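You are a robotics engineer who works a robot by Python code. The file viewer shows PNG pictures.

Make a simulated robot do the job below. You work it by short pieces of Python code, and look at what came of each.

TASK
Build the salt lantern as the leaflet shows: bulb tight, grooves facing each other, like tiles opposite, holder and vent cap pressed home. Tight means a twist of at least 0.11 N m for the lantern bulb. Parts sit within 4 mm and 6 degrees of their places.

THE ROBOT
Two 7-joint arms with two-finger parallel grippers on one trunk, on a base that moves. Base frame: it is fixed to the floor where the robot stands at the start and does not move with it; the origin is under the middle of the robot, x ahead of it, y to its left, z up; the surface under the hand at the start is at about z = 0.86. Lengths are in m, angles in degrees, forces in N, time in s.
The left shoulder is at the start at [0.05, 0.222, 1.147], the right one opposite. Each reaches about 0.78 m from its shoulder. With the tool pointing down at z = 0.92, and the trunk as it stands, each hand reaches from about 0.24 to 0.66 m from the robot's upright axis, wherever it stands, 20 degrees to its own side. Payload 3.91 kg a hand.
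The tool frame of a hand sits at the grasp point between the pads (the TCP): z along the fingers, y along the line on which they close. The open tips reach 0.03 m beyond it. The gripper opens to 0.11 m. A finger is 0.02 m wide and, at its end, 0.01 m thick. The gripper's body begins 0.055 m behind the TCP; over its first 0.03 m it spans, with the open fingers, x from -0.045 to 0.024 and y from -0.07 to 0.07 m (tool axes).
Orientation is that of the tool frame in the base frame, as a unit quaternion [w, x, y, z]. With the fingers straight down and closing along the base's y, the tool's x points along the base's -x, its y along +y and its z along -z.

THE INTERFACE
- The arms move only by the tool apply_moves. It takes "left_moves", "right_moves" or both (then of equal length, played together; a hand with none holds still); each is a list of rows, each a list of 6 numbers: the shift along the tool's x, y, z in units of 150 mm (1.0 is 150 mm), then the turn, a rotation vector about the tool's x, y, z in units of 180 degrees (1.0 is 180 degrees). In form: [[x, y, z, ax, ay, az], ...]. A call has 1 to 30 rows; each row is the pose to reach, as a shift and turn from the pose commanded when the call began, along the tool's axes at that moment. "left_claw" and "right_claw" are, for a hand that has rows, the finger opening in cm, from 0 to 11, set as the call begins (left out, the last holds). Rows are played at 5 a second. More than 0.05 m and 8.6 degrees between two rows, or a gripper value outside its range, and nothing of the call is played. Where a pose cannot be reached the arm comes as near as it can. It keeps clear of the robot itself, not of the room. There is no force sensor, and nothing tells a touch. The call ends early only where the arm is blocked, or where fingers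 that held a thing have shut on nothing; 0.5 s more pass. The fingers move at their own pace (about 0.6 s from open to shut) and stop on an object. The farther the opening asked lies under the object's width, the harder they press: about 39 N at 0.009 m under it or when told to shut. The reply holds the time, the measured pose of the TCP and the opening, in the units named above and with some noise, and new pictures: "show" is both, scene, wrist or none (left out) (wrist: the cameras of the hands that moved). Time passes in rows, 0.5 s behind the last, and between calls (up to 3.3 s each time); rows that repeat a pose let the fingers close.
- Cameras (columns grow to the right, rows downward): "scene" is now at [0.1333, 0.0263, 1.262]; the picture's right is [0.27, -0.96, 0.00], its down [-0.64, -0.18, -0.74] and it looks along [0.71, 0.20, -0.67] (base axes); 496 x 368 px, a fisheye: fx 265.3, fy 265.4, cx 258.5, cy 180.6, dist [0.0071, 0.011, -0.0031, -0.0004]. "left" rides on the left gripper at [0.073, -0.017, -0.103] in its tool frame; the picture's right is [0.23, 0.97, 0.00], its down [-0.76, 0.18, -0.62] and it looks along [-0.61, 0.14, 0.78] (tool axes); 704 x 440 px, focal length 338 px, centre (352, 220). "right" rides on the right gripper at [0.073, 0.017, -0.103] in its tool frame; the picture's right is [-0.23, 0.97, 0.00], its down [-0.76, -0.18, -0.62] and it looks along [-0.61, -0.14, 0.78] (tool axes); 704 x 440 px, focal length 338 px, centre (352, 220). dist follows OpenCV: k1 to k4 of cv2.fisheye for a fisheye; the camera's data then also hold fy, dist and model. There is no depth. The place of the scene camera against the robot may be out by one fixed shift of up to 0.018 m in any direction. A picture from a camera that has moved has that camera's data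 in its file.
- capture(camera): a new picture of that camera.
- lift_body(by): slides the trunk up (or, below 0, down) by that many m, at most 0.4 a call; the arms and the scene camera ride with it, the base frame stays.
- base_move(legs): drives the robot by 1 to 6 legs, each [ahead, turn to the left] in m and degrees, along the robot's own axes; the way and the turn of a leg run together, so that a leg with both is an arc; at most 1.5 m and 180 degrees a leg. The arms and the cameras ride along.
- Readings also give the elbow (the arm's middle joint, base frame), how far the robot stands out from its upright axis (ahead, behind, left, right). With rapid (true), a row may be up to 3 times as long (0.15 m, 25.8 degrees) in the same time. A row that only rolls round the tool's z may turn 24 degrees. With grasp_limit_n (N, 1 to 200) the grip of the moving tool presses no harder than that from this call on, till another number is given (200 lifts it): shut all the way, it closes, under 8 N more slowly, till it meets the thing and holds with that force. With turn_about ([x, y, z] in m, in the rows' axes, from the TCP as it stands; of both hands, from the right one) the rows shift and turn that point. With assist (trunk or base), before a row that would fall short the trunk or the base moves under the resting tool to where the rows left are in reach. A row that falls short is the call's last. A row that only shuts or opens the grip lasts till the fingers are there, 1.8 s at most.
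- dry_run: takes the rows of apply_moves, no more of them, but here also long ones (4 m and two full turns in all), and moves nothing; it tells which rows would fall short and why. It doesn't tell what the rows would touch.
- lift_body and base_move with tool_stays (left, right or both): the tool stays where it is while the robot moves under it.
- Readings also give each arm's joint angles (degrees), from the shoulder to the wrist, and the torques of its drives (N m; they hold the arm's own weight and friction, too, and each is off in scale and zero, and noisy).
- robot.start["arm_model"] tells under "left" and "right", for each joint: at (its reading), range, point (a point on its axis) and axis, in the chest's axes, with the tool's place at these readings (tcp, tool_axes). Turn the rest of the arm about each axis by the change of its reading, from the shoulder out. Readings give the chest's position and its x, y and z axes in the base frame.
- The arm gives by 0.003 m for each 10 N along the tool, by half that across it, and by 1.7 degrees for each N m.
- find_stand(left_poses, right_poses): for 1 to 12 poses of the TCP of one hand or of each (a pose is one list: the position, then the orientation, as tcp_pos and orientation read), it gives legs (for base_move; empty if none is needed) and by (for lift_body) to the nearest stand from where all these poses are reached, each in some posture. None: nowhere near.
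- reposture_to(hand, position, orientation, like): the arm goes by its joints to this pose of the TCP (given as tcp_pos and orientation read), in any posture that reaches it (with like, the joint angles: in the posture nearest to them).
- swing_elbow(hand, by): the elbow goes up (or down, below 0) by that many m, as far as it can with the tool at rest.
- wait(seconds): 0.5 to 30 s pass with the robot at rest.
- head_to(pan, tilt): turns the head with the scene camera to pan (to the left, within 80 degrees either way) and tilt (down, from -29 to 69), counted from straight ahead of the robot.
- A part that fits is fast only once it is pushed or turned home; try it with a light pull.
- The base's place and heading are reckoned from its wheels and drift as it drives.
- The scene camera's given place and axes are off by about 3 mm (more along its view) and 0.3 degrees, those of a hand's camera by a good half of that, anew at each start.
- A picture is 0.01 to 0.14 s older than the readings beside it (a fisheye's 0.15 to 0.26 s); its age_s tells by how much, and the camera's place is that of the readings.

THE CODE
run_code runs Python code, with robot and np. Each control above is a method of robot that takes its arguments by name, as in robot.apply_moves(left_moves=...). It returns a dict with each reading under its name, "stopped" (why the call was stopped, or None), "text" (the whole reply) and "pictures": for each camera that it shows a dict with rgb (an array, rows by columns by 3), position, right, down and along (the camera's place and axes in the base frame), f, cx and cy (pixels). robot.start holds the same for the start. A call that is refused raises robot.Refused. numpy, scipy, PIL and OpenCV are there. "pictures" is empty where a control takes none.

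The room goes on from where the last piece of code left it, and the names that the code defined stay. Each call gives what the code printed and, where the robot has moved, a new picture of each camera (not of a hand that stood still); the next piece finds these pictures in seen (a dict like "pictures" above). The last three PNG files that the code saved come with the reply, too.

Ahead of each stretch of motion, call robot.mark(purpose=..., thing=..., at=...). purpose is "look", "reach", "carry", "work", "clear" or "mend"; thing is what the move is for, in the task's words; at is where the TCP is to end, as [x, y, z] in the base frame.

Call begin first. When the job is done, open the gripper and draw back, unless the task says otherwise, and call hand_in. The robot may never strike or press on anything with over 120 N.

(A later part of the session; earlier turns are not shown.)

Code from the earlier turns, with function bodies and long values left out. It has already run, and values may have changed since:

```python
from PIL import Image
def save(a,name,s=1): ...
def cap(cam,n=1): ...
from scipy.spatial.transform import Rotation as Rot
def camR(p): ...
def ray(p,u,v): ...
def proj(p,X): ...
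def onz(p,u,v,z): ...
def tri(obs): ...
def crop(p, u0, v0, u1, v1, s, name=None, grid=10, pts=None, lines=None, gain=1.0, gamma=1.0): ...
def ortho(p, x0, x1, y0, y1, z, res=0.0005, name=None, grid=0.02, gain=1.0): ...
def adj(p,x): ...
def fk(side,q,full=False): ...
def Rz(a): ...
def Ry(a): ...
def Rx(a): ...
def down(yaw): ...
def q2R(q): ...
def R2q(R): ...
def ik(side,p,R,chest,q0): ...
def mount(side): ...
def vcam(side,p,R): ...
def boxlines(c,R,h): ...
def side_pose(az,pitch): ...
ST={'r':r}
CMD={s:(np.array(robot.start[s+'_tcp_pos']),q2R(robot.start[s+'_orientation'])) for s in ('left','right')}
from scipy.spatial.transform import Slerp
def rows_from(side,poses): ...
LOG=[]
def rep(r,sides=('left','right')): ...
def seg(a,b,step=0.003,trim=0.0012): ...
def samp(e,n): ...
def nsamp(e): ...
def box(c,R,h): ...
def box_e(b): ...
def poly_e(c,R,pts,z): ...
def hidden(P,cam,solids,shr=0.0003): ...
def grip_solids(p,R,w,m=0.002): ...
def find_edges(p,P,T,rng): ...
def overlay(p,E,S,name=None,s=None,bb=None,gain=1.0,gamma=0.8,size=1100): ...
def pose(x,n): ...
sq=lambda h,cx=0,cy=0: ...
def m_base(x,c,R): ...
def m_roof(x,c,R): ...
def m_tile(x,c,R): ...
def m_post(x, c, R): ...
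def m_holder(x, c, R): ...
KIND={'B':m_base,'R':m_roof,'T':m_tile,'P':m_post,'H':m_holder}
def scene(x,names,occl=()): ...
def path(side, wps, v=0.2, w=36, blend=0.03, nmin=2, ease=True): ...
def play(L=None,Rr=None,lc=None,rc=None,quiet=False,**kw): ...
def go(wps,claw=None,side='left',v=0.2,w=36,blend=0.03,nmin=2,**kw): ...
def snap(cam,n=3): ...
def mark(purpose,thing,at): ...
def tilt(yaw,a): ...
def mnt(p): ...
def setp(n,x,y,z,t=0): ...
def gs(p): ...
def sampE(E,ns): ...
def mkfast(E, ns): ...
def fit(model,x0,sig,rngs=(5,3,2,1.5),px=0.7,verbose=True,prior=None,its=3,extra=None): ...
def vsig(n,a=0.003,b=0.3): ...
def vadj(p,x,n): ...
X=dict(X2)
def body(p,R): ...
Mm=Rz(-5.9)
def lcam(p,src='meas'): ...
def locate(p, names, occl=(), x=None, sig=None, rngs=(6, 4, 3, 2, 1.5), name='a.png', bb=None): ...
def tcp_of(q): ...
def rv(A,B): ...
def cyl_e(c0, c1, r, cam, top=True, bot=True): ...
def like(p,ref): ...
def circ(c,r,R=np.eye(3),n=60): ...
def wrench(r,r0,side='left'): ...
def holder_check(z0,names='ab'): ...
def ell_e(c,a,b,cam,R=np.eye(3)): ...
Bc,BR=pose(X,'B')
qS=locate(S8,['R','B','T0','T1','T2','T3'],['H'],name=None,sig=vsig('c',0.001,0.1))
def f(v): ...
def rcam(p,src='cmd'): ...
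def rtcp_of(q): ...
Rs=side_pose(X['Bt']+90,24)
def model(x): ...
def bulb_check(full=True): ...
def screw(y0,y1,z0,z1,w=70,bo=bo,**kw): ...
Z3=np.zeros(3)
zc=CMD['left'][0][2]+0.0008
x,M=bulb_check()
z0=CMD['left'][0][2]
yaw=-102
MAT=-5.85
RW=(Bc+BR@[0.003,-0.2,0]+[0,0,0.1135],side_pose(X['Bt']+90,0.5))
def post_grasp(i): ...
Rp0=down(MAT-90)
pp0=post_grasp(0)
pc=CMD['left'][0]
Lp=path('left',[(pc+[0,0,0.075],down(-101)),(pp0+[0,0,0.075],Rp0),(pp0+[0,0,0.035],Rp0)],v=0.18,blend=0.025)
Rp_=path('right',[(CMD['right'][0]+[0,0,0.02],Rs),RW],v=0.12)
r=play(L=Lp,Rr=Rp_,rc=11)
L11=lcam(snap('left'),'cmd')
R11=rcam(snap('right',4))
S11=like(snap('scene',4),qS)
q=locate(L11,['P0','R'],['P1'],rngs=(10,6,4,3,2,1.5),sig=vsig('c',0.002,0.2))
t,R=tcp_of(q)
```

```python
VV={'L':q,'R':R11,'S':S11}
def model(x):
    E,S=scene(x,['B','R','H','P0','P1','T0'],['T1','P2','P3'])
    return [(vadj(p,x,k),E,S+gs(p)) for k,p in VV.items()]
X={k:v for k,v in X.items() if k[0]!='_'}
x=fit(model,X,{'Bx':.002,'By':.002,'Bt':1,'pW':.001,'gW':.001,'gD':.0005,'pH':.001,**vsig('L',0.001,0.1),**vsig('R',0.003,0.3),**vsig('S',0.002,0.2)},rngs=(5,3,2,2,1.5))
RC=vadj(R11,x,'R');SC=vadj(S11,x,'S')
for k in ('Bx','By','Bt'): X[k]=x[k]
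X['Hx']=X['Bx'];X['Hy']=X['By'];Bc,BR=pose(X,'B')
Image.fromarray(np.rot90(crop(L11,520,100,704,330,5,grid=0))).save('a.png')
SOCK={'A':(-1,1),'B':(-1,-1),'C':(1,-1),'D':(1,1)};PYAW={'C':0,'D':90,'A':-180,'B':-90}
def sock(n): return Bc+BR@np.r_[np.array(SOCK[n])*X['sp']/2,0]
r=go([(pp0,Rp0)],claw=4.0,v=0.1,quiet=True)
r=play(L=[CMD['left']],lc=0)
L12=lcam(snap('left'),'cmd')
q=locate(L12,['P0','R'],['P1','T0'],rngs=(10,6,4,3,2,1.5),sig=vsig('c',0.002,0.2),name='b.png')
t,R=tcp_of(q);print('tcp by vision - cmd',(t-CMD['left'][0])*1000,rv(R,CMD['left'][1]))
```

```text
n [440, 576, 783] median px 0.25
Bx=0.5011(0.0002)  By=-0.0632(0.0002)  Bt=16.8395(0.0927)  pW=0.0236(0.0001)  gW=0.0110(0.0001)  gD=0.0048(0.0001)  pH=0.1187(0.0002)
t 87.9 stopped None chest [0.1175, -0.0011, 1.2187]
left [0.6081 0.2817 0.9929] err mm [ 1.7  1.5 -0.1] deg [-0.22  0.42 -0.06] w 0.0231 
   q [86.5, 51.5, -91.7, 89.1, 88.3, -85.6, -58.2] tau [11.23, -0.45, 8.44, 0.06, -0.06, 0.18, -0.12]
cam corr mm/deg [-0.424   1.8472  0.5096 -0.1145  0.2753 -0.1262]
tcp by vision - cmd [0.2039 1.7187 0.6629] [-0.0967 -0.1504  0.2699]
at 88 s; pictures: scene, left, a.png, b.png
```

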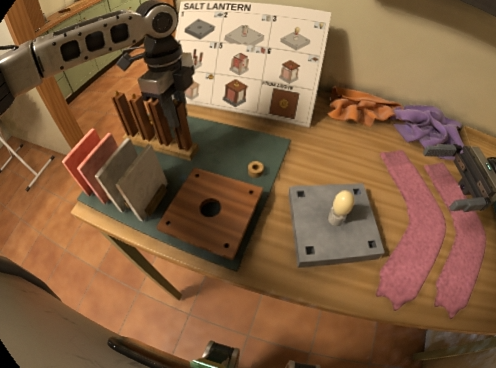

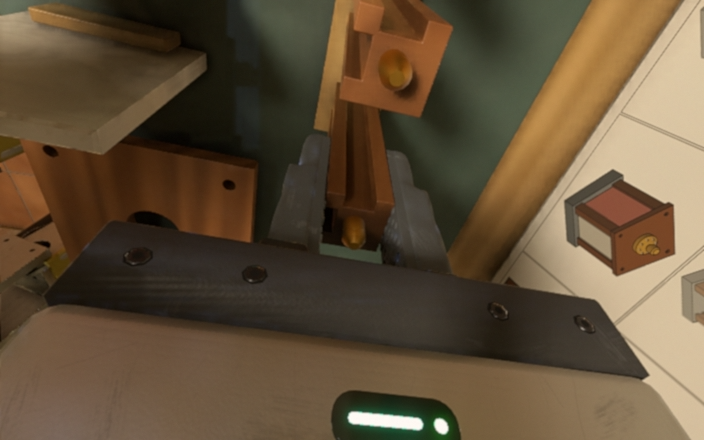

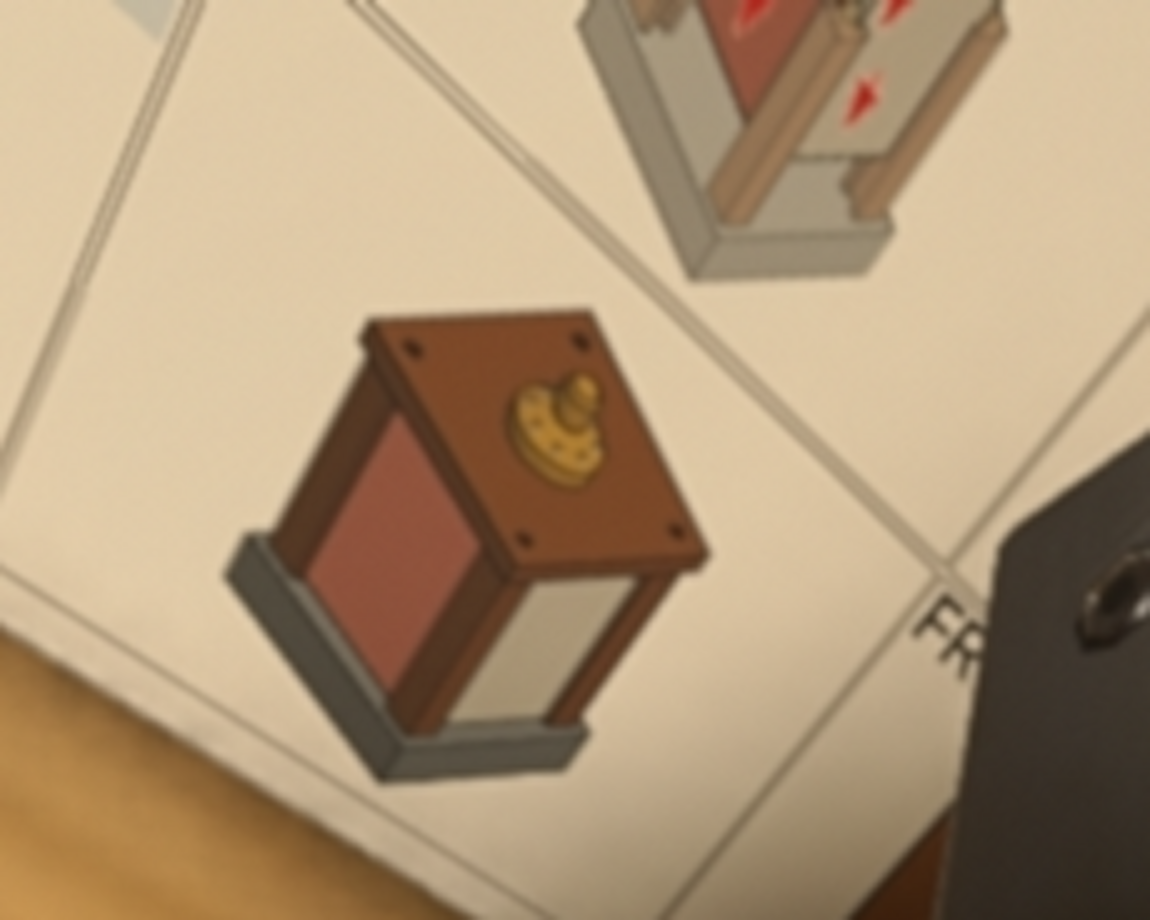

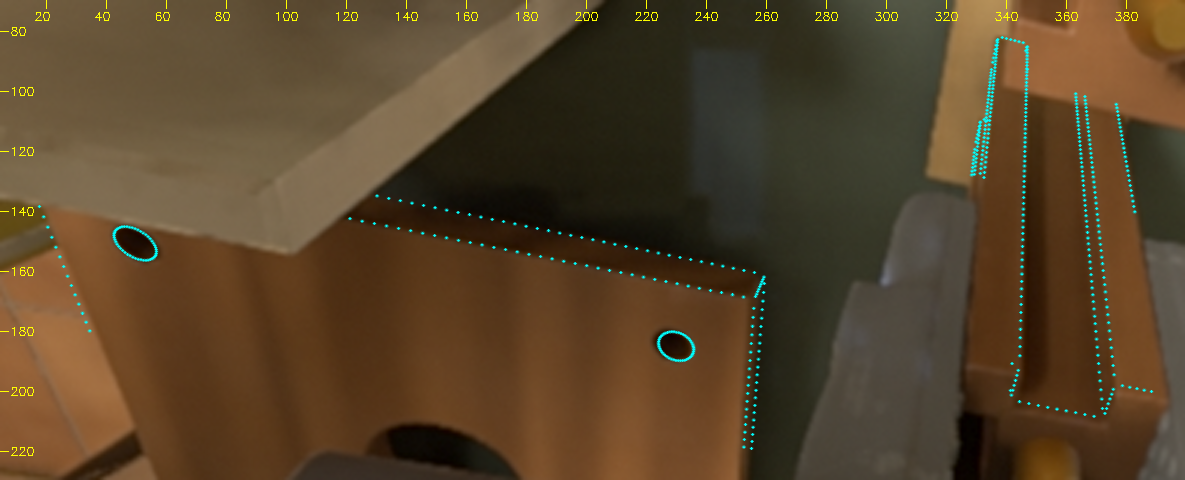

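```python
X.update(gW=0.011,gD=0.0048,pH=0.1185)
def path(side,wps,v=0.2,w=36,blend=0.03,nmin=2,ease=True):
    W=[CMD[side]+(v,)]+[(np.array(a[0],float),a[1],a[2] if len(a)>2 else v) for a in wps]
    dur=np.array([max(np.linalg.norm(b[0]-a[0])/b[2],np.degrees(Rot.from_matrix(a[1].T@b[1]).magnitude())/w,1e-4) for a,b in zip(W[:-1],W[1:])])
    tk=np.r_[0,np.cumsum(dur)];T=tk[-1];sl=Slerp(tk,Rot.from_matrix([a[1] for a in W]));Pk=np.array([a[0] for a in W])
    pos=lambda t:np.array([np.interp(t,tk,Pk[:,i]) for i in range(3)])
    ta=min(0.4,T) if ease else 1e-6;n=max(nmin,int(np.ceil((T+ta)/0.2)));out=[]
    for t in np.arange(1,n+1)/n*(T+ta):
        s=t*t/2/ta if t<ta else (T-(T+ta-t)**2/2/ta if t>T else t-ta/2);s=min(max(s,0),T)
        h=min(blend/v,s,T-s)
        out.append((np.mean([pos(s+k*h) for k in np.linspace(-1,1,9)],0),sl(s).as_matrix()))
    return out
def held(n,t,R):
    c,Rc=pose(X,n);return R.T@(c-t),R.T@Rc
def setpose(x,n,c,R):
    t=np.degrees(np.arctan2(R[1,0]-R[0,1],R[0,0]+R[1,1]));a=np.degrees(Rot.from_matrix(R@Rz(-t)).as_rotvec())
    x.update({n+'x':c[0],n+'y':c[1],n+'z':c[2],n+'t':t,n+'a':a[0],n+'b':a[1]})
def tcp_for(H,c,Rc):
    R=Rc@H[1].T;return c-R@H[0],R
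HP=held('P0',t,R)
pd_,Rd=tcp_for(HP,sock('D')+[0,0,0.022],BR@Rz(PYAW['D']))
Rd=down(X['Bt']);pd_=sock('D')+[0,0,0.022]-Rd@HP[0]-[0.0005,0.0005,0]
print(HP[0],pd_)
mark('carry','first post',pd_-[0,0,0.022])
r=go([(pp0+[0,0,0.022],Rp0,0.05),(pp0+[0,0,0.05],Rp0,0.1),(pp0+Mm@[0,-0.04,0.055],Rp0),(pd_+[0,0,0.025],Rd),(pd_,Rd,0.06)],v=0.18,w=70,blend=0.025)
L13=lcam(snap('left'),'cmd');R13=like(snap('right',4),RC);S13=like(snap('scene',4),SC)
crop(R13,370,60,460,170,9,'a.png',gamma=0.6)
```

```text
[-0.0016 -0.0003  0.1089] [0.5376 0.0083 1.0184]
Traceback (most recent call last):
  File "code48", line 26, in <module>
    r=go([(pp0+[0,0,0.022],Rp0,0.05),(pp0+[0,0,0.05],Rp0,0.1),(pp0+Mm@[0,-0.04,0.055],Rp0),(pd_+[0,0,0.025],Rd),(pd_,Rd,0.06)],v=0.18,w=70,blend=0.025)
  File "code15", line 31, in go
    return play(L=P,lc=claw,**kw) if side=='left' else play(Rr=P,rc=claw,**kw)
           ~~~~^^^^^^^^^^^^^^^^^^
  File "code15", line 23, in play
    r=robot.apply_moves(**a)
Refused: row 7 steps farther than a row can; nothing moved
at 88 s; pictures: scene
```

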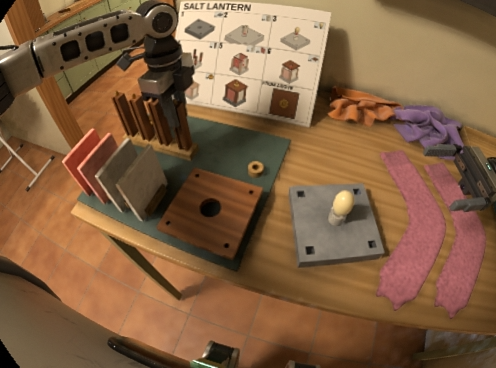

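```python
r=go([(pp0+[0,0,0.022],Rp0,0.05),(pp0+[0,0,0.05],Rp0,0.1),(pp0+Mm@[0,-0.03,0.055],Rp0),(pd_+[0,0,0.025],Rd),(pd_,Rd,0.06)],v=0.18,w=42,blend=0.025)
L13=lcam(snap('left'),'cmd');R13=like(snap('right',4),RC);S13=like(snap('scene',4),SC)
crop(R13,370,60,460,170,9,'a.png',gamma=0.6)
```

```text
t 92.6 stopped None chest [0.1193, 0.0014, 1.2157]
left [0.5389 0.0078 1.0196] err mm [ 1.3 -0.5  1.2] deg [0.11 0.02 0.18] w 0.0234 
   q [91.1, 16.2, -92.6, 94.7, 90.8, -87.7, 95.4] tau [11.33, 0.59, 8.56, 0.38, 0.03, 0.06, -0.13]
at 93 s; pictures: scene, left, a.png
```

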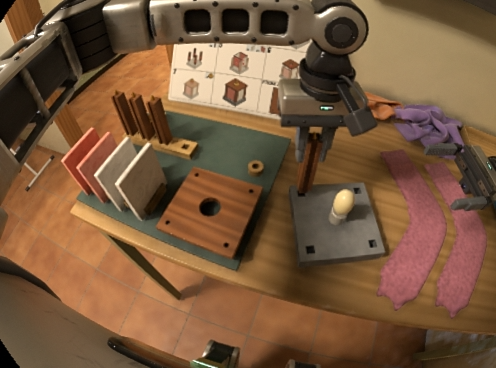

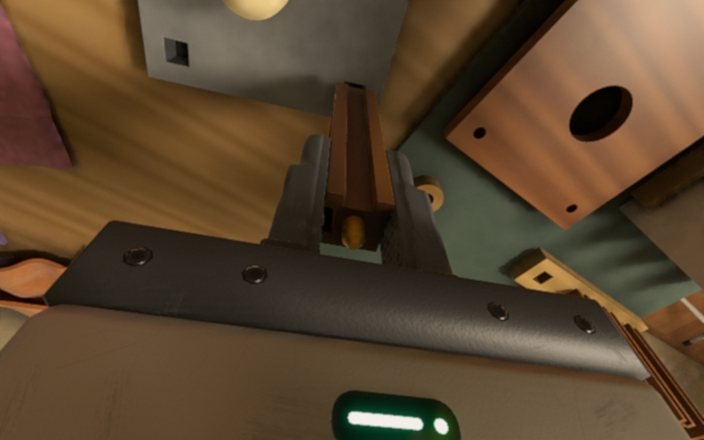

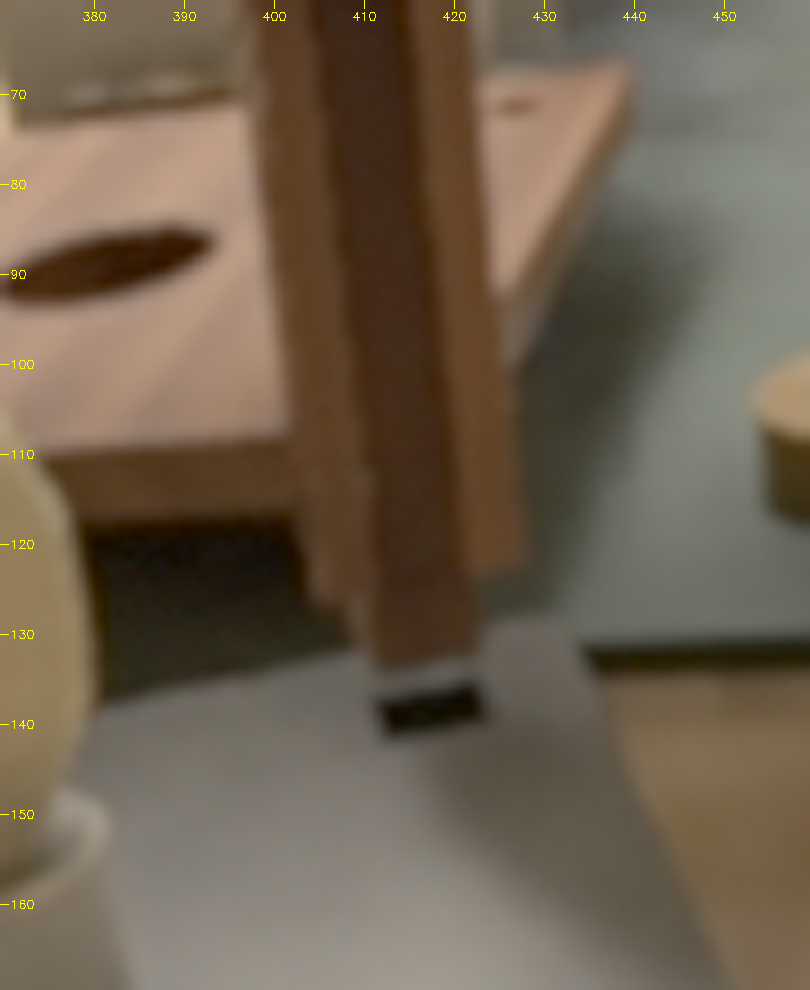

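```python
m_post0=m_post
def m_post(x,c,R):
    E,S=m_post0(x,c,R);b=box(c-R[:,2]*x['nL']/2,R,[x['nW']/2,x['nW']/2,x['nL']/2])
    if c[2]>0.89:
        E=E+poly_e(c,R,sq(x['nW']/2),-x['nL'])+[seg(c+R@np.array([a,b_,0]),c+R@np.array([a,b_,-x['nL']])) for a,b_ in sq(x['nW']/2)]
    else: E=E+[seg(c+R[:,2]*0.05,c+R[:,2]*0.06)]*8
    return E,S+[b]
KIND['P']=m_post
def m_bulb(x,c,R): return [],[box(c,Rz(a),[0.0175,0.007,0.024]) for a in (0,45,90,135)]+[box(c,Rz(0),[0.009,0.009,0.029])]
KIND['U']=m_bulb;X.update(nL=0.015,nW=0.013);setp('U',X['Bx'],X['By'],0.9385)
def gs(p,t=None,R=None):
    tl=p['cmd']['left'] if t is None else (t,R)
    S=grip_solids(*tl,p['w']['left']+0.003,0.0012)+grip_solids(*rtcp_of(RC),0.11,0.003)
    S.append(box(tl[0]+tl[1]@[0.06,-0.012,-0.125],tl[1],[0.035,0.025,0.035]) if p['cam']!='left' else box([0,0,0],np.eye(3),[0.001]*3))
    return S
def shots(n=3): return {'L':lcam(snap('left',n),'cmd'),'R':like(snap('right',n),RC),'S':like(snap('scene',n),SC)}
def measure(VV,n,H,fixed,occl=(),more={},show='LR',focus=None,sp=0.0015,sa=0.7,r1=(10,6,4,3,2),r2=(4,3,2,2,1.5),free=()):
    global RC,SC
    x=dict(X);t,R=VV['L']['cmd']['left'];setpose(x,n,t+R@H[0],R@H[1])
    G={k:gs(p) for k,p in VV.items()}
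    def mk(names,oc):
        def model(x):
            E,S=scene(x,names,oc);return [(vadj(p,x,k),E,S+G[k]) for k,p in VV.items()]
        return model
    cs={**vsig('L',0.0015,0.2),**vsig('R',0.001,0.1),**vsig('S',0.001,0.1)}
    x=fit(mk(list(fixed),[n]+list(occl)+list(free)),x,cs,rngs=r1,verbose=False)
    t,R=tcp_of(vadj(VV['L'],x,'L'));setpose(x,n,t+R@H[0],R@H[1]);G={k:gs(p,t,R) for k,p in VV.items()}
    model=mk(list(fixed)+[n]+list(free),occl)
    sg={n+'x':sp,n+'y':sp,n+'z':sp*0.6,n+'a':sa,n+'b':sa,n+'t':sa,**more,**cs}
    for f in free: sg.update({f+'x':0.0004,f+'y':0.0004,f+'a':0.4,f+'b':0.4,f+'t':1})
    x=fit(model,x,sg,rngs=r2,prior={k:0 for k in cs})
    M=model(x);t,R=tcp_of(M[0][0]);print('tcp by vision - cmd',(t-VV['L']['cmd']['left'][0])*1000,rv(R,VV['L']['cmd']['left'][1]))
    c,Rc=pose(x,n)
    for (q,E,S),k,nm in zip(M,VV,'abc'):
        if k in show:
            u,v=proj(q,c if focus is None else focus).astype(int);h={'L':130,'R':95,'S':55}[k]
            overlay(q,E,S,nm+'.png',bb=[max(u-int(h*1.3),0),max(v-h,0),min(u+int(h*1.3),q['rgb'].shape[1]),v+h],size=800,gamma=0.65)
    return x,c,Rc,(R.T@(c-t),R.T@Rc),t,R
VV={'L':L13,'R':R13,'S':S13}
x,c,Rc,HP2,t,R=measure(VV,'P0',HP,['B','R'],['H','U','T0'],more={'nL':.002,'nW':.001},show='LRS')
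print('foot - socket (base axes)',BR.T@(c-Rc[:,2]*x['nL']-sock('D'))*1000,'rot',rv(Rc,BR@Rz(PYAW['D'])),HP2[0])
```

```text
n [335, 463, 508] median px 0.23
P0x=0.5393(0.0001)  P0y=0.0083(0.0002)  P0z=0.9115(0.0003)  P0a=-0.5096(0.1005)  P0b=0.1316(0.1209)  P0t=106.1754(0.2975)  nL=0.0172(0.0006)  nW=0.0125(0.0004)
tcp by vision - cmd [0.1717 0.0488 1.039 ] [ 0.0764 -0.1218 -0.0095]
foot - socket (base axes) [-0.6474 -0.6721  6.7751] rot [-0.5103  0.1286 -0.6641] [-0.0012 -0.0006  0.108 ]
at 93 s; pictures: a.png, b.png, c.png
```

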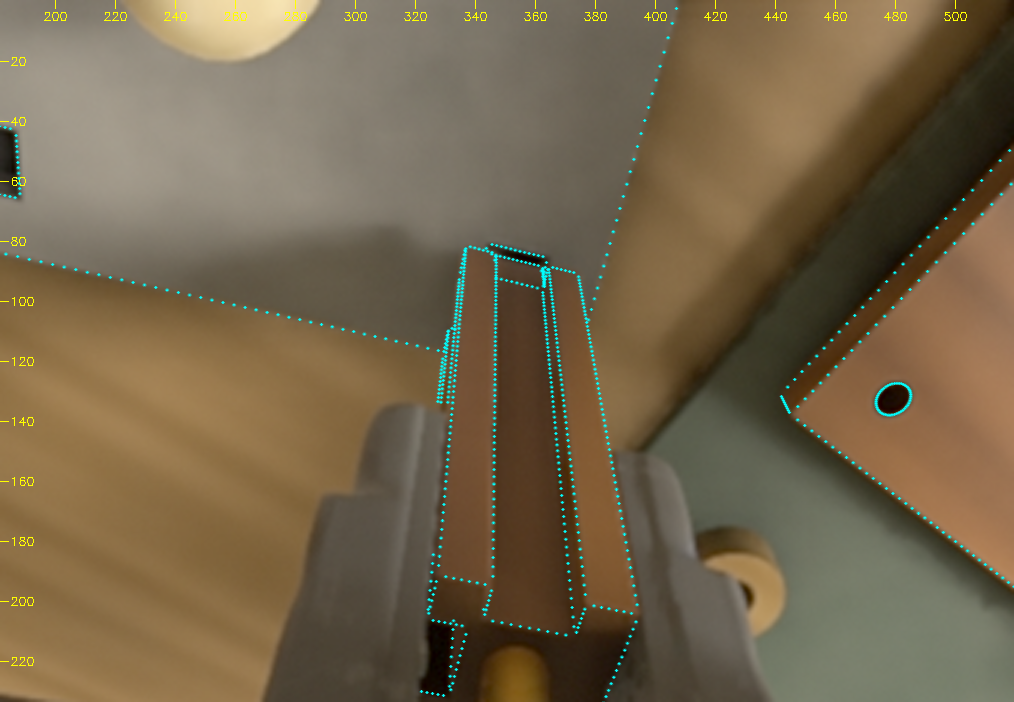

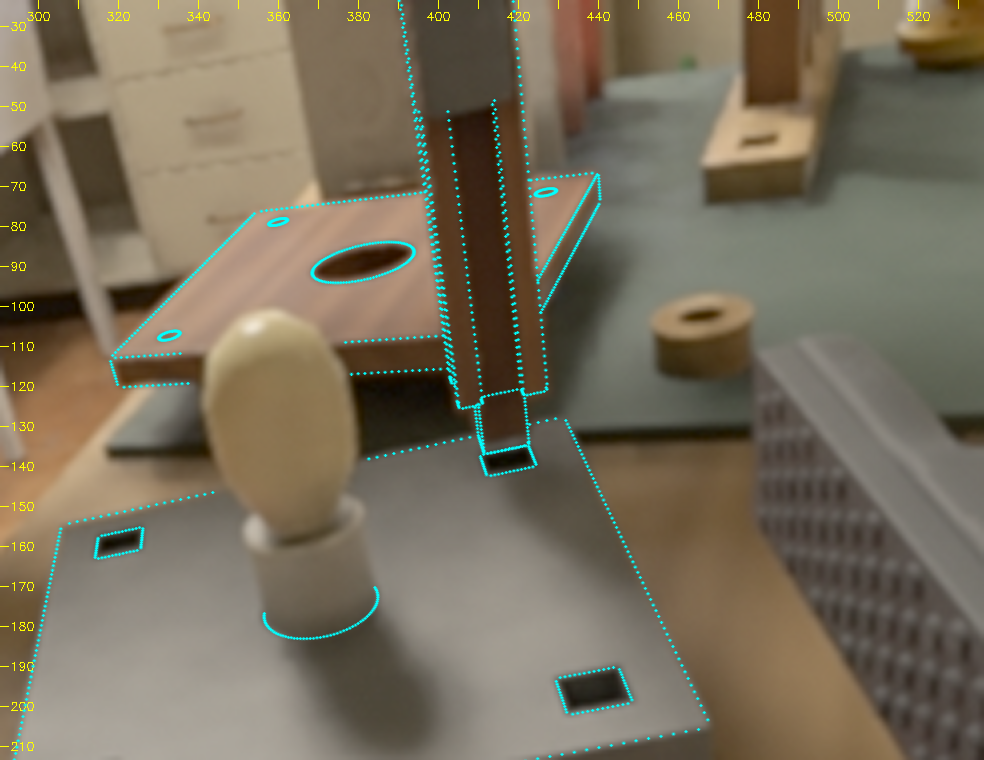

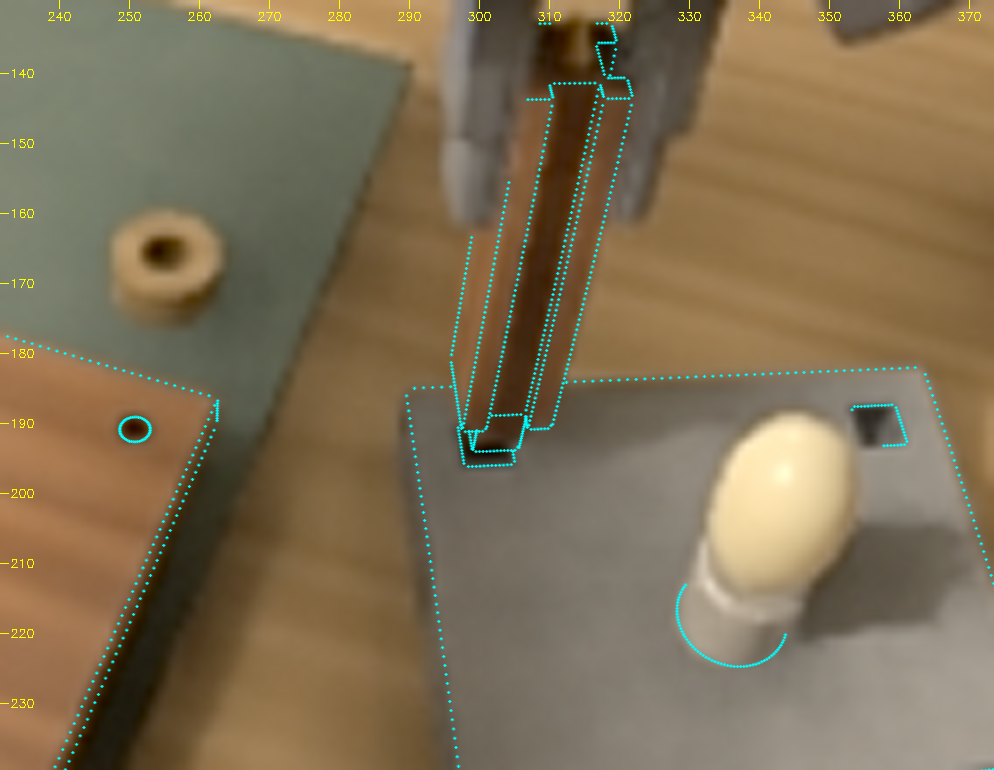

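```python
X.update(nL=0.014,nW=0.0127)
def cmd_for(c,Rc,cT,RT,t,gain=1.0):
    # command that takes the held part from (c,Rc) to (cT,RT); t = tcp seen
    D=Rot.from_rotvec(Rot.from_matrix(RT@Rc.T).as_rotvec()*gain).as_matrix()
    return CMD['left'][0]+(cT+D@(t-c)-t),D@CMD['left'][1]
def insert(pT,RT,h_al,h_chk,over=0.0008,v1=0.02,v2=0.03,fmax=6):
    r0=ST['r'];h=CMD['left'][0][2]-pT[2]
    r=go([(pT+[0,0,min(h_al,h)],RT),(pT+[0,0,h_chk],RT)],v=v1,blend=0.0005,quiet=True)
    f=wrench(r,r0);print('check force',f,'dz',(r['left_tcp_pos'][2]-CMD['left'][0][2])*1000)
    if r['stopped'] or f[2]<-fmax: print('BLOCKED');return False
    r=go([(pT+[0,0,0.004],RT,v2),(pT-[0,0,over],RT,0.02)],v=v2,blend=0.001);print('force',wrench(r,r0));return not r['stopped']
pT,RT=cmd_for(c,Rc,sock('D'),BR@Rz(PYAW['D']),t,0.8)
ok=insert(pT,RT,0.020,0.009)
x,c,Rc,HP3,t,R=measure(shots(),'P0',HP2,['B','R'],['H','U','T0'],show='R')
print('shoulder - socket',BR.T@(c-sock('D'))*1000,'rot',rv(Rc,BR@Rz(PYAW['D'])))
```

```text
check force [-0.2   1.48 -0.52  0.01 -0.1   0.01] dz 1.0999627239320908
t 95.1 stopped None chest [0.1189, -0.0008, 1.2171]
left [0.5372 0.0092 0.9971] err mm [-0.6  1.   3.5] deg [-0.05  0.04 -0.01] w 0.0234 
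   q [88.8, 15.9, -94.0, 94.0, 88.4, -86.0, 95.7] tau [10.14, 0.22, 5.58, 0.37, -0.08, -0.11, -0.01]
force [-0.35  0.44 -7.57  0.13 -0.16  0.11]
n [330, 435, 489] median px 0.22
P0x=0.5398(0.0002)  P0y=0.0093(0.0001)  P0z=0.8889(0.0003)  P0a=-0.2100(0.0998)  P0b=0.0886(0.1224)  P0t=106.8424(0.3095)
tcp by vision - cmd [0.2554 0.4635 3.5215] [-0.0372 -0.1567 -0.0767]
shoulder - socket [0.1945 0.2498 1.4045] rot [-0.21    0.0886  0.0029]
at 95 s; pictures: scene, right, left, b.png
```

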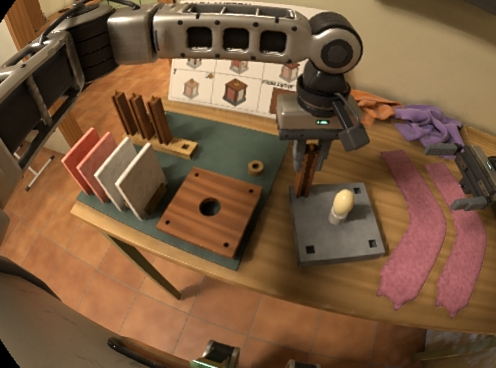

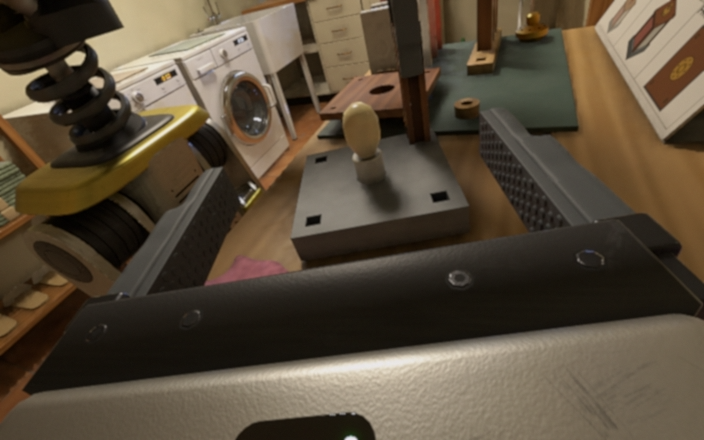

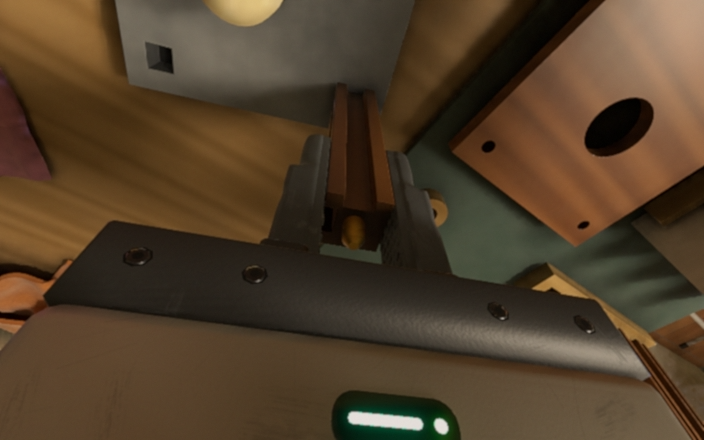

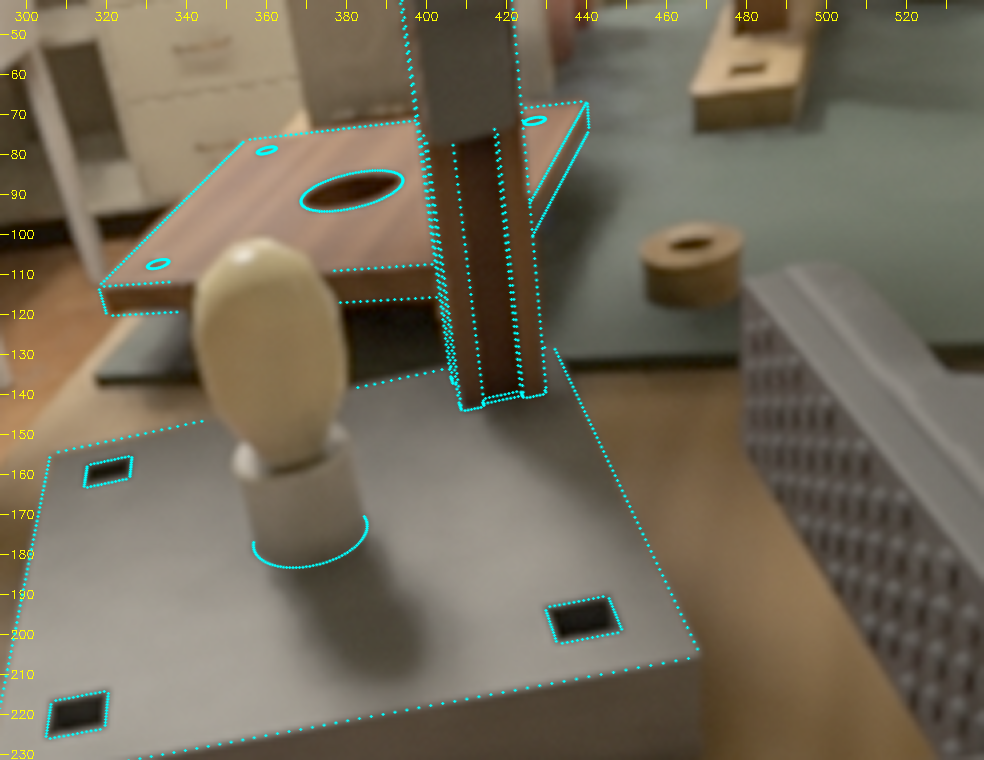

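```python
tprev=t.copy()
mark('work','first post',pT)
r=go([(pT-[0,0,0.004],RT)],v=0.02)
VV=shots()
x,c,Rc,HP3,t,R=measure(VV,'P0',HP2,['B','R'],['H','U','T0'],show='')
print('shoulder - socket',BR.T@(c-sock('D'))*1000,'rot',rv(Rc,BR@Rz(PYAW['D'])),'moved',(t-tprev)*1000)
Image.fromarray(np.hstack([crop(VV['R'],395,115,445,160,12,gamma=0.6),crop(VV['L'],330,70,385,115,12,gamma=0.6)])).save('a.png')
```

```text
t 95.7 stopped None chest [0.1184, -0.0006, 1.2171]
left [0.5374 0.0089 0.9971] err mm [-0.4  0.7  6.7] deg [ 0.19 -0.04  0.01] w 0.0234 
   q [88.7, 15.6, -94.1, 93.8, 88.4, -86.3, 95.7] tau [7.3, -0.1, 3.42, 0.3, -0.23, 0.65, 0.0]
n [337, 425, 491] median px 0.23
P0x=0.5398(0.0002)  P0y=0.0091(0.0001)  P0z=0.8888(0.0003)  P0a=0.0184(0.0983)  P0b=0.1098(0.1226)  P0t=106.7899(0.3001)
tcp by vision - cmd [ 0.25   -0.0751  6.7153] [ 0.1887 -0.1824 -0.0598]
shoulder - socket [0.1555 0.1513 1.3493] rot [ 0.0184  0.1098 -0.0496] moved [-0.0055 -0.5386 -0.0062]
at 96 s; pictures: scene, a.png
```

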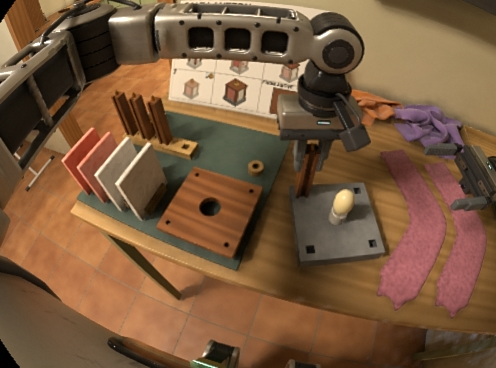

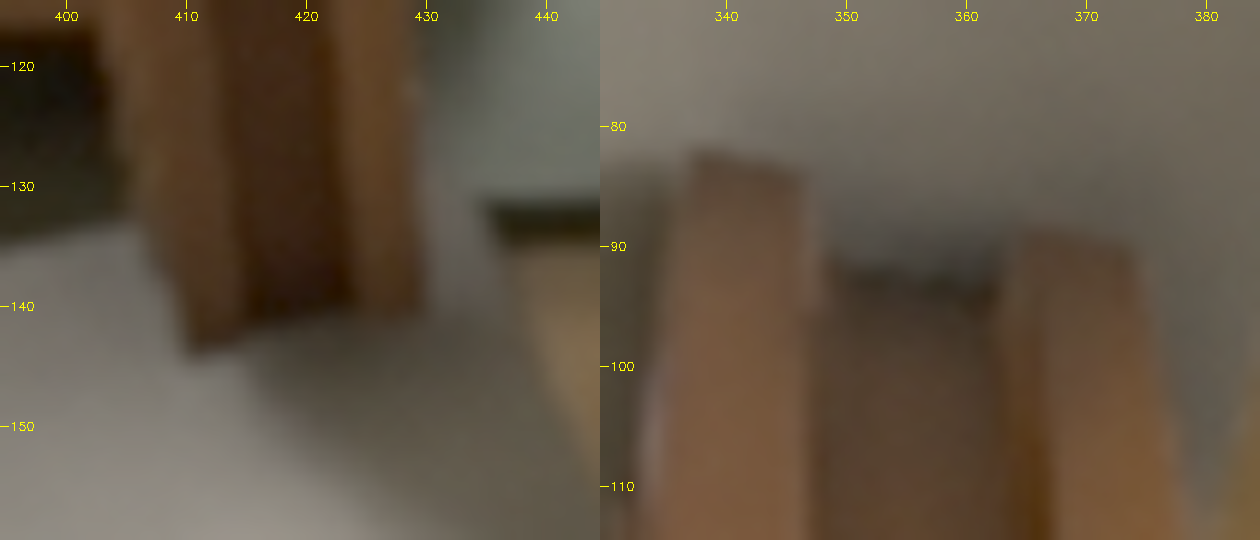

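```python
setpose(X,'P0',sock('D')+[0,0,0.0008],BR@Rz(PYAW['D']))
def release(thing,dz,claw=4.0):
    p,R=CMD['left'];mark('clear',thing,p+[0,0,0.07])
    play(L=[(p+[0,0,dz],R)],lc=claw,quiet=True)
def grab(n,fixed,occl,want,name='a.png',axes=(0,1),**kw):
    # look, trim onto the part while closing, look again
    q=locate(lcam(snap('left'),'cmd'),[n]+fixed,occl,rngs=(10,6,4,3,2,1.5),sig=vsig('c',0.0015,0.2),name=None)
    t,R=tcp_of(q);e=R.T@(want-t);print('before: tcp by vision - cmd',(t-CMD['left'][0])*1000,rv(R,CMD['left'][1]),'trim',e*1000)
    assert np.abs(e).max()<0.005
    d=np.zeros(3)
    for a in axes:
        if abs(e[a])>(0.0015 if a==0 else 0.0006): d[a]=e[a]
    r=play(L=[(CMD['left'][0]+R@d,CMD['left'][1])],lc=0,**kw)
    q=locate(lcam(snap('left'),'cmd'),[n]+fixed,occl,rngs=(10,6,4,3,2,1.5),sig=vsig('c',0.0015,0.2),name=name)
    t,R=tcp_of(q);H=held(n,t,R);print('held',H[0]);return H
release('first post',0.0062)
pp1=post_grasp(1);Rp1=down(MAT);p_,R_=CMD['left']
mark('reach','second post',pp1)
r=go([(p_+[0,0,0.075],R_,0.12),(pp1+[0,0,0.08],Rp1),(pp1,Rp1,0.1)],v=0.22,w=42,blend=0.025)
HP=grab('P1',['P2','P3','R'],['T0','T1','T2','T3'],pp1)
```

```text
t 100.4 stopped None chest [0.1181, 0.0006, 1.2142]
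left [0.6113 0.3361 0.992 ] err mm [-0.5  1.5 -1. ] deg [ 0.11 -0.12 -0.11] w 0.0407 
   q [88.4, 56.2, -93.7, 85.4, 89.5, -84.8, 23.5] tau [10.18, -0.59, 8.19, 0.19, 0.03, -0.01, -0.09]
cam corr mm/deg [ 0.4867 -0.7742 -0.8332 -0.1384  0.1646 -0.0949]
before: tcp by vision - cmd [ 0.6916 -0.3847 -0.6499] [ 0.0867 -0.1287  0.1765] trim [ 0.7249  0.3156 -0.6508]
t 101.0 stopped None chest [0.1181, 0.0006, 1.2142]
left [0.6115 0.336  0.992 ] err mm [-0.3  1.4 -1. ] deg [ 0.11 -0.12 -0.11] w 0.0236 
   q [88.4, 56.1, -93.7, 85.4, 89.5, -84.8, 23.5] tau [10.44, -0.38, 7.89, 0.43, 0.08, -0.03, -0.08]
cam corr mm/deg [ 0.7356 -0.4542 -0.8448 -0.0963  0.1036 -0.0922]
held [0.0011 0.     0.1072]
at 101 s; pictures: scene, right, left, a.png
```

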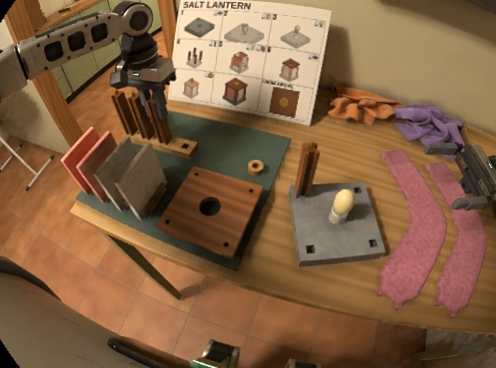

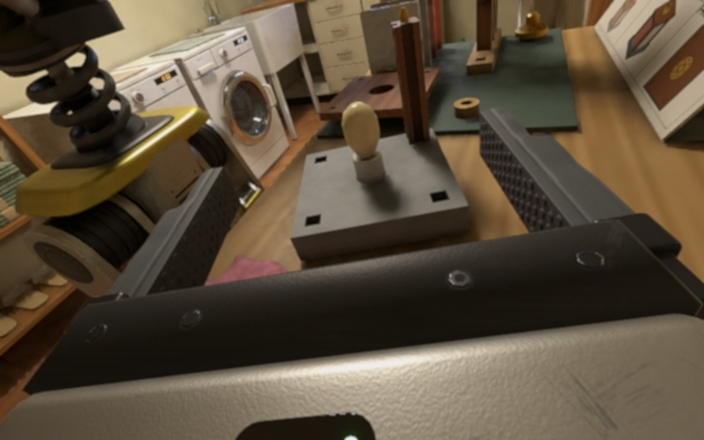

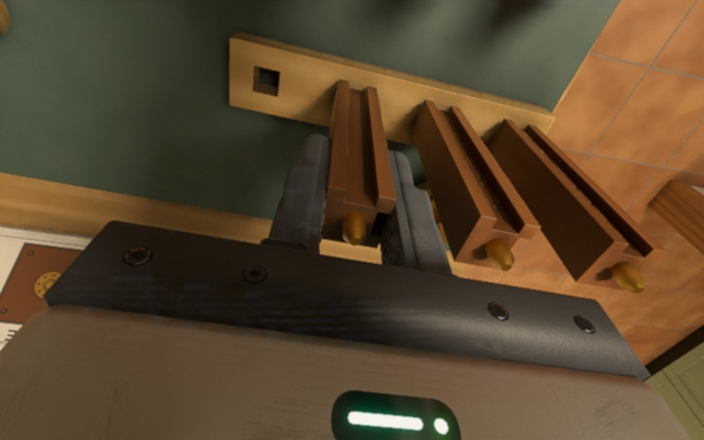

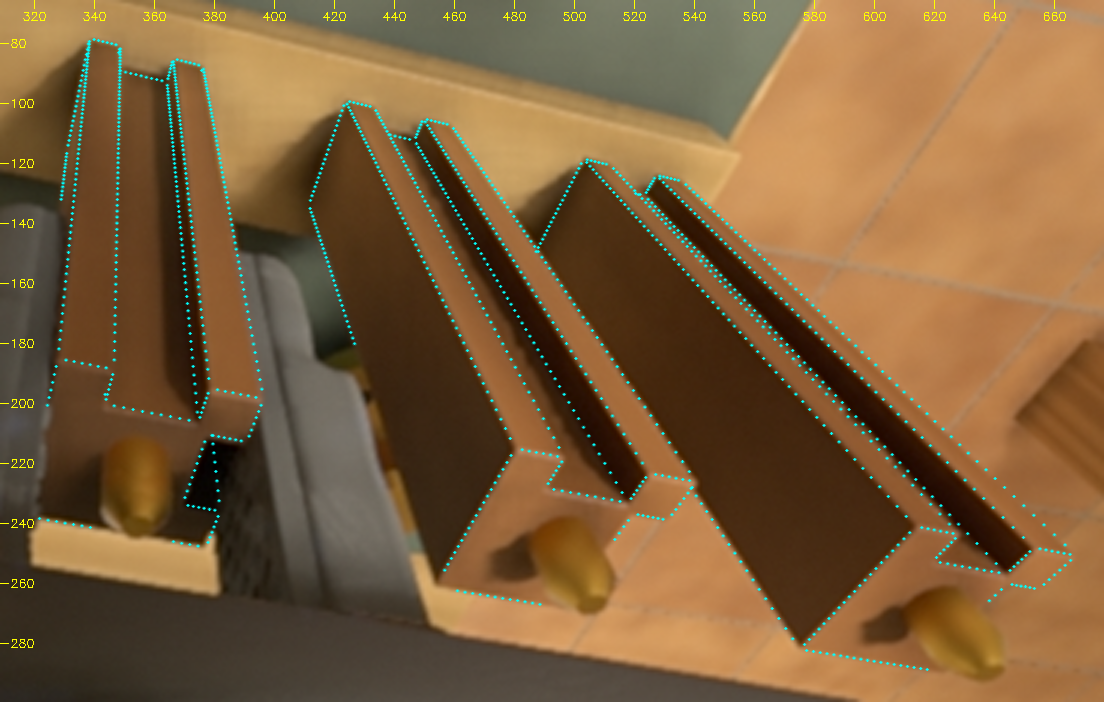

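```python
def hover_post(H,s,yaw):
    R=down(yaw);return sock(s)+[0,0,0.0215]-R@H[0]-[0.0003,0.0003,0],R
pd_,Rd=hover_post(HP,'C',X['Bt'])
mark('carry','second post',pd_-[0,0,0.021])
r=go([(pp1+[0,0,0.022],Rp1,0.05),(pp1+[0,0,0.055],Rp1,0.1),(np.array([0.612,0.0,1.045]),down(12)),(pd_+[0,0,0.02],Rd,0.15),(pd_,Rd,0.06)],v=0.2,w=42,blend=0.025)
x,c,Rc,HP2,t,R=measure(shots(),'P1',HP,['B','R'],['H','U','T0','P0'],show='LR')
print('foot - socket (base axes)',BR.T@(c-Rc[:,2]*x['nL']-sock('C'))*1000,'rot',rv(Rc,BR@Rz(PYAW['C'])),HP2[0])
```

```text
t 105.4 stopped None chest [0.119, 0.0003, 1.2161]
left [ 0.5736 -0.1025  1.0164] err mm [-0.3 -0.6  0.2] deg [ 0.13 -0.1  -0.04] w 0.0236 
   q [90.0, -7.5, -92.3, 63.3, 91.0, -88.0, 87.8] tau [11.92, 0.63, 7.15, 0.39, 0.04, 0.01, -0.05]
n [293, 340, 517] median px 0.26
P1x=0.5735(0.0002)  P1y=-0.1018(0.0002)  P1z=0.9092(0.0003)  P1a=-0.2264(0.1081)  P1b=0.3426(0.1099)  P1t=17.1083(0.3264)
tcp by vision - cmd [0.7321 0.2764 0.5256] [ 0.0882 -0.0264 -0.0035]
foot - socket (base axes) [ 0.1767 -0.0776  7.7099] rot [-0.2256  0.3431  0.2688] [ 0.0013 -0.      0.1075]
at 105 s; pictures: scene, left, a.png, b.png
```

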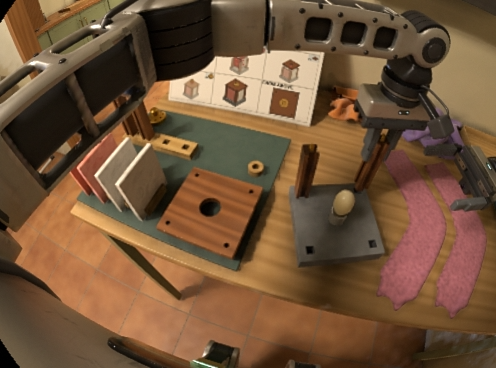

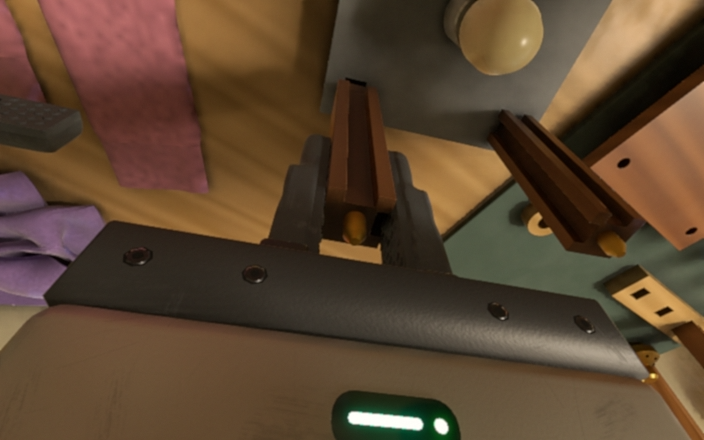

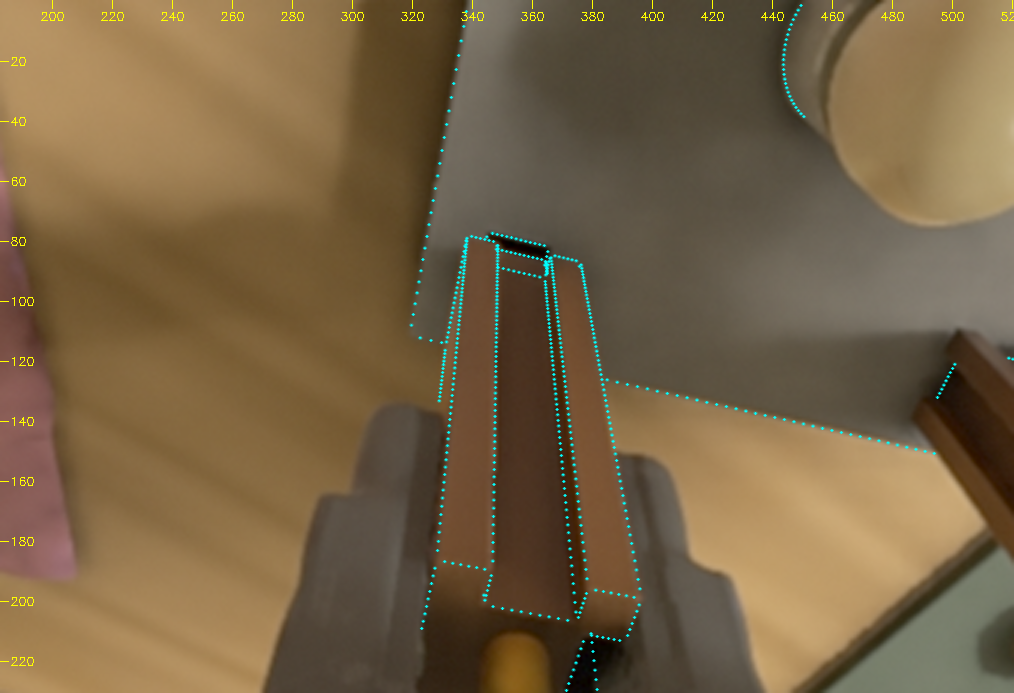

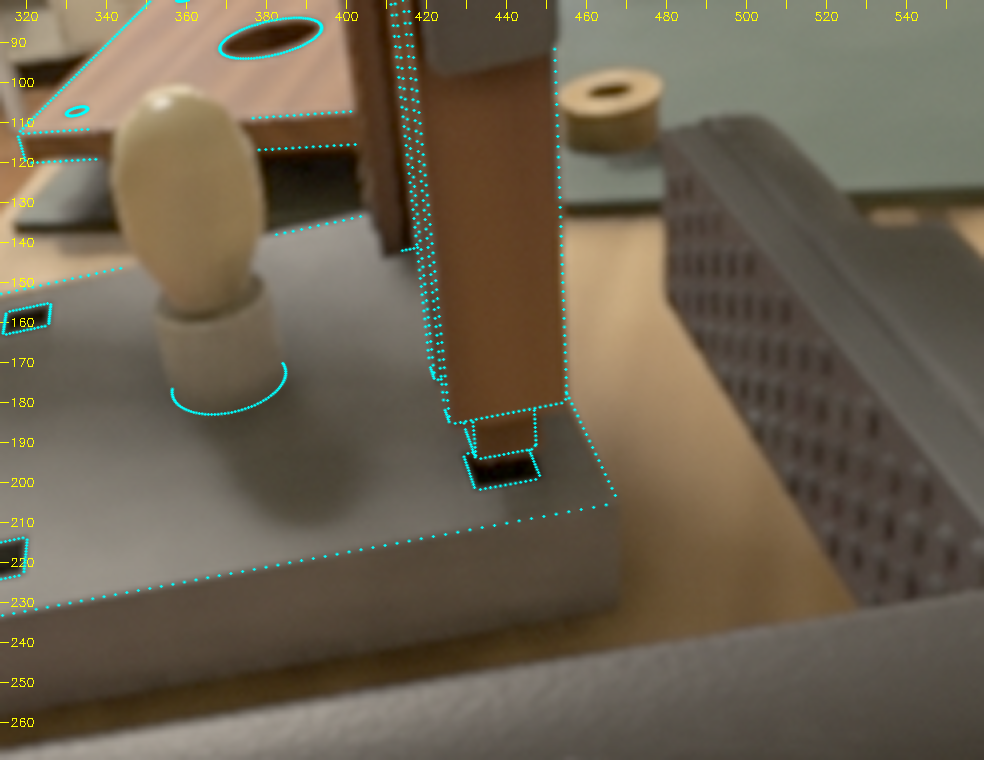

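```python
pT,RT=cmd_for(c,Rc,sock('C'),BR@Rz(PYAW['C']),t,0.6)
ok=insert(pT,RT,0.019,0.009,over=0.0012)
x,c,Rc,HP3,t,R=measure(shots(),'P1',HP2,['B','R'],['H','U','T0','P0'],show='R')
print('shoulder - socket',BR.T@(c-sock('C'))*1000,'rot',rv(Rc,BR@Rz(PYAW['C'])))
```

```text
check force [ 1.05  0.38  0.11 -0.04  0.09 -0.07] dz 0.9836600359016678
t 108.1 stopped None chest [0.1183, 0.0002, 1.2173]
left [ 0.5736 -0.1024  0.9959] err mm [ 0.3 -0.3  2.6] deg [0.09 0.24 0.23] w 0.0236 
   q [87.8, -7.9, -93.4, 62.8, 89.4, -86.5, 87.6] tau [9.81, -1.24, 5.02, 0.05, -0.09, 0.33, -0.06]
force [ 1.24 -2.53 -7.84  0.23 -0.   -0.01]
n [270, 327, 470] median px 0.25
P1x=0.5734(0.0002)  P1y=-0.1014(0.0002)  P1z=0.8890(0.0003)  P1a=0.0969(0.1230)  P1b=-0.2122(0.1246)  P1t=16.6950(0.3178)
tcp by vision - cmd [0.3461 0.4238 3.3015] [ 0.1526 -0.1491  0.1174]
shoulder - socket [0.3043 0.3396 1.5468] rot [ 0.0972 -0.212  -0.1446]
at 108 s; pictures: scene, right, left, b.png
```

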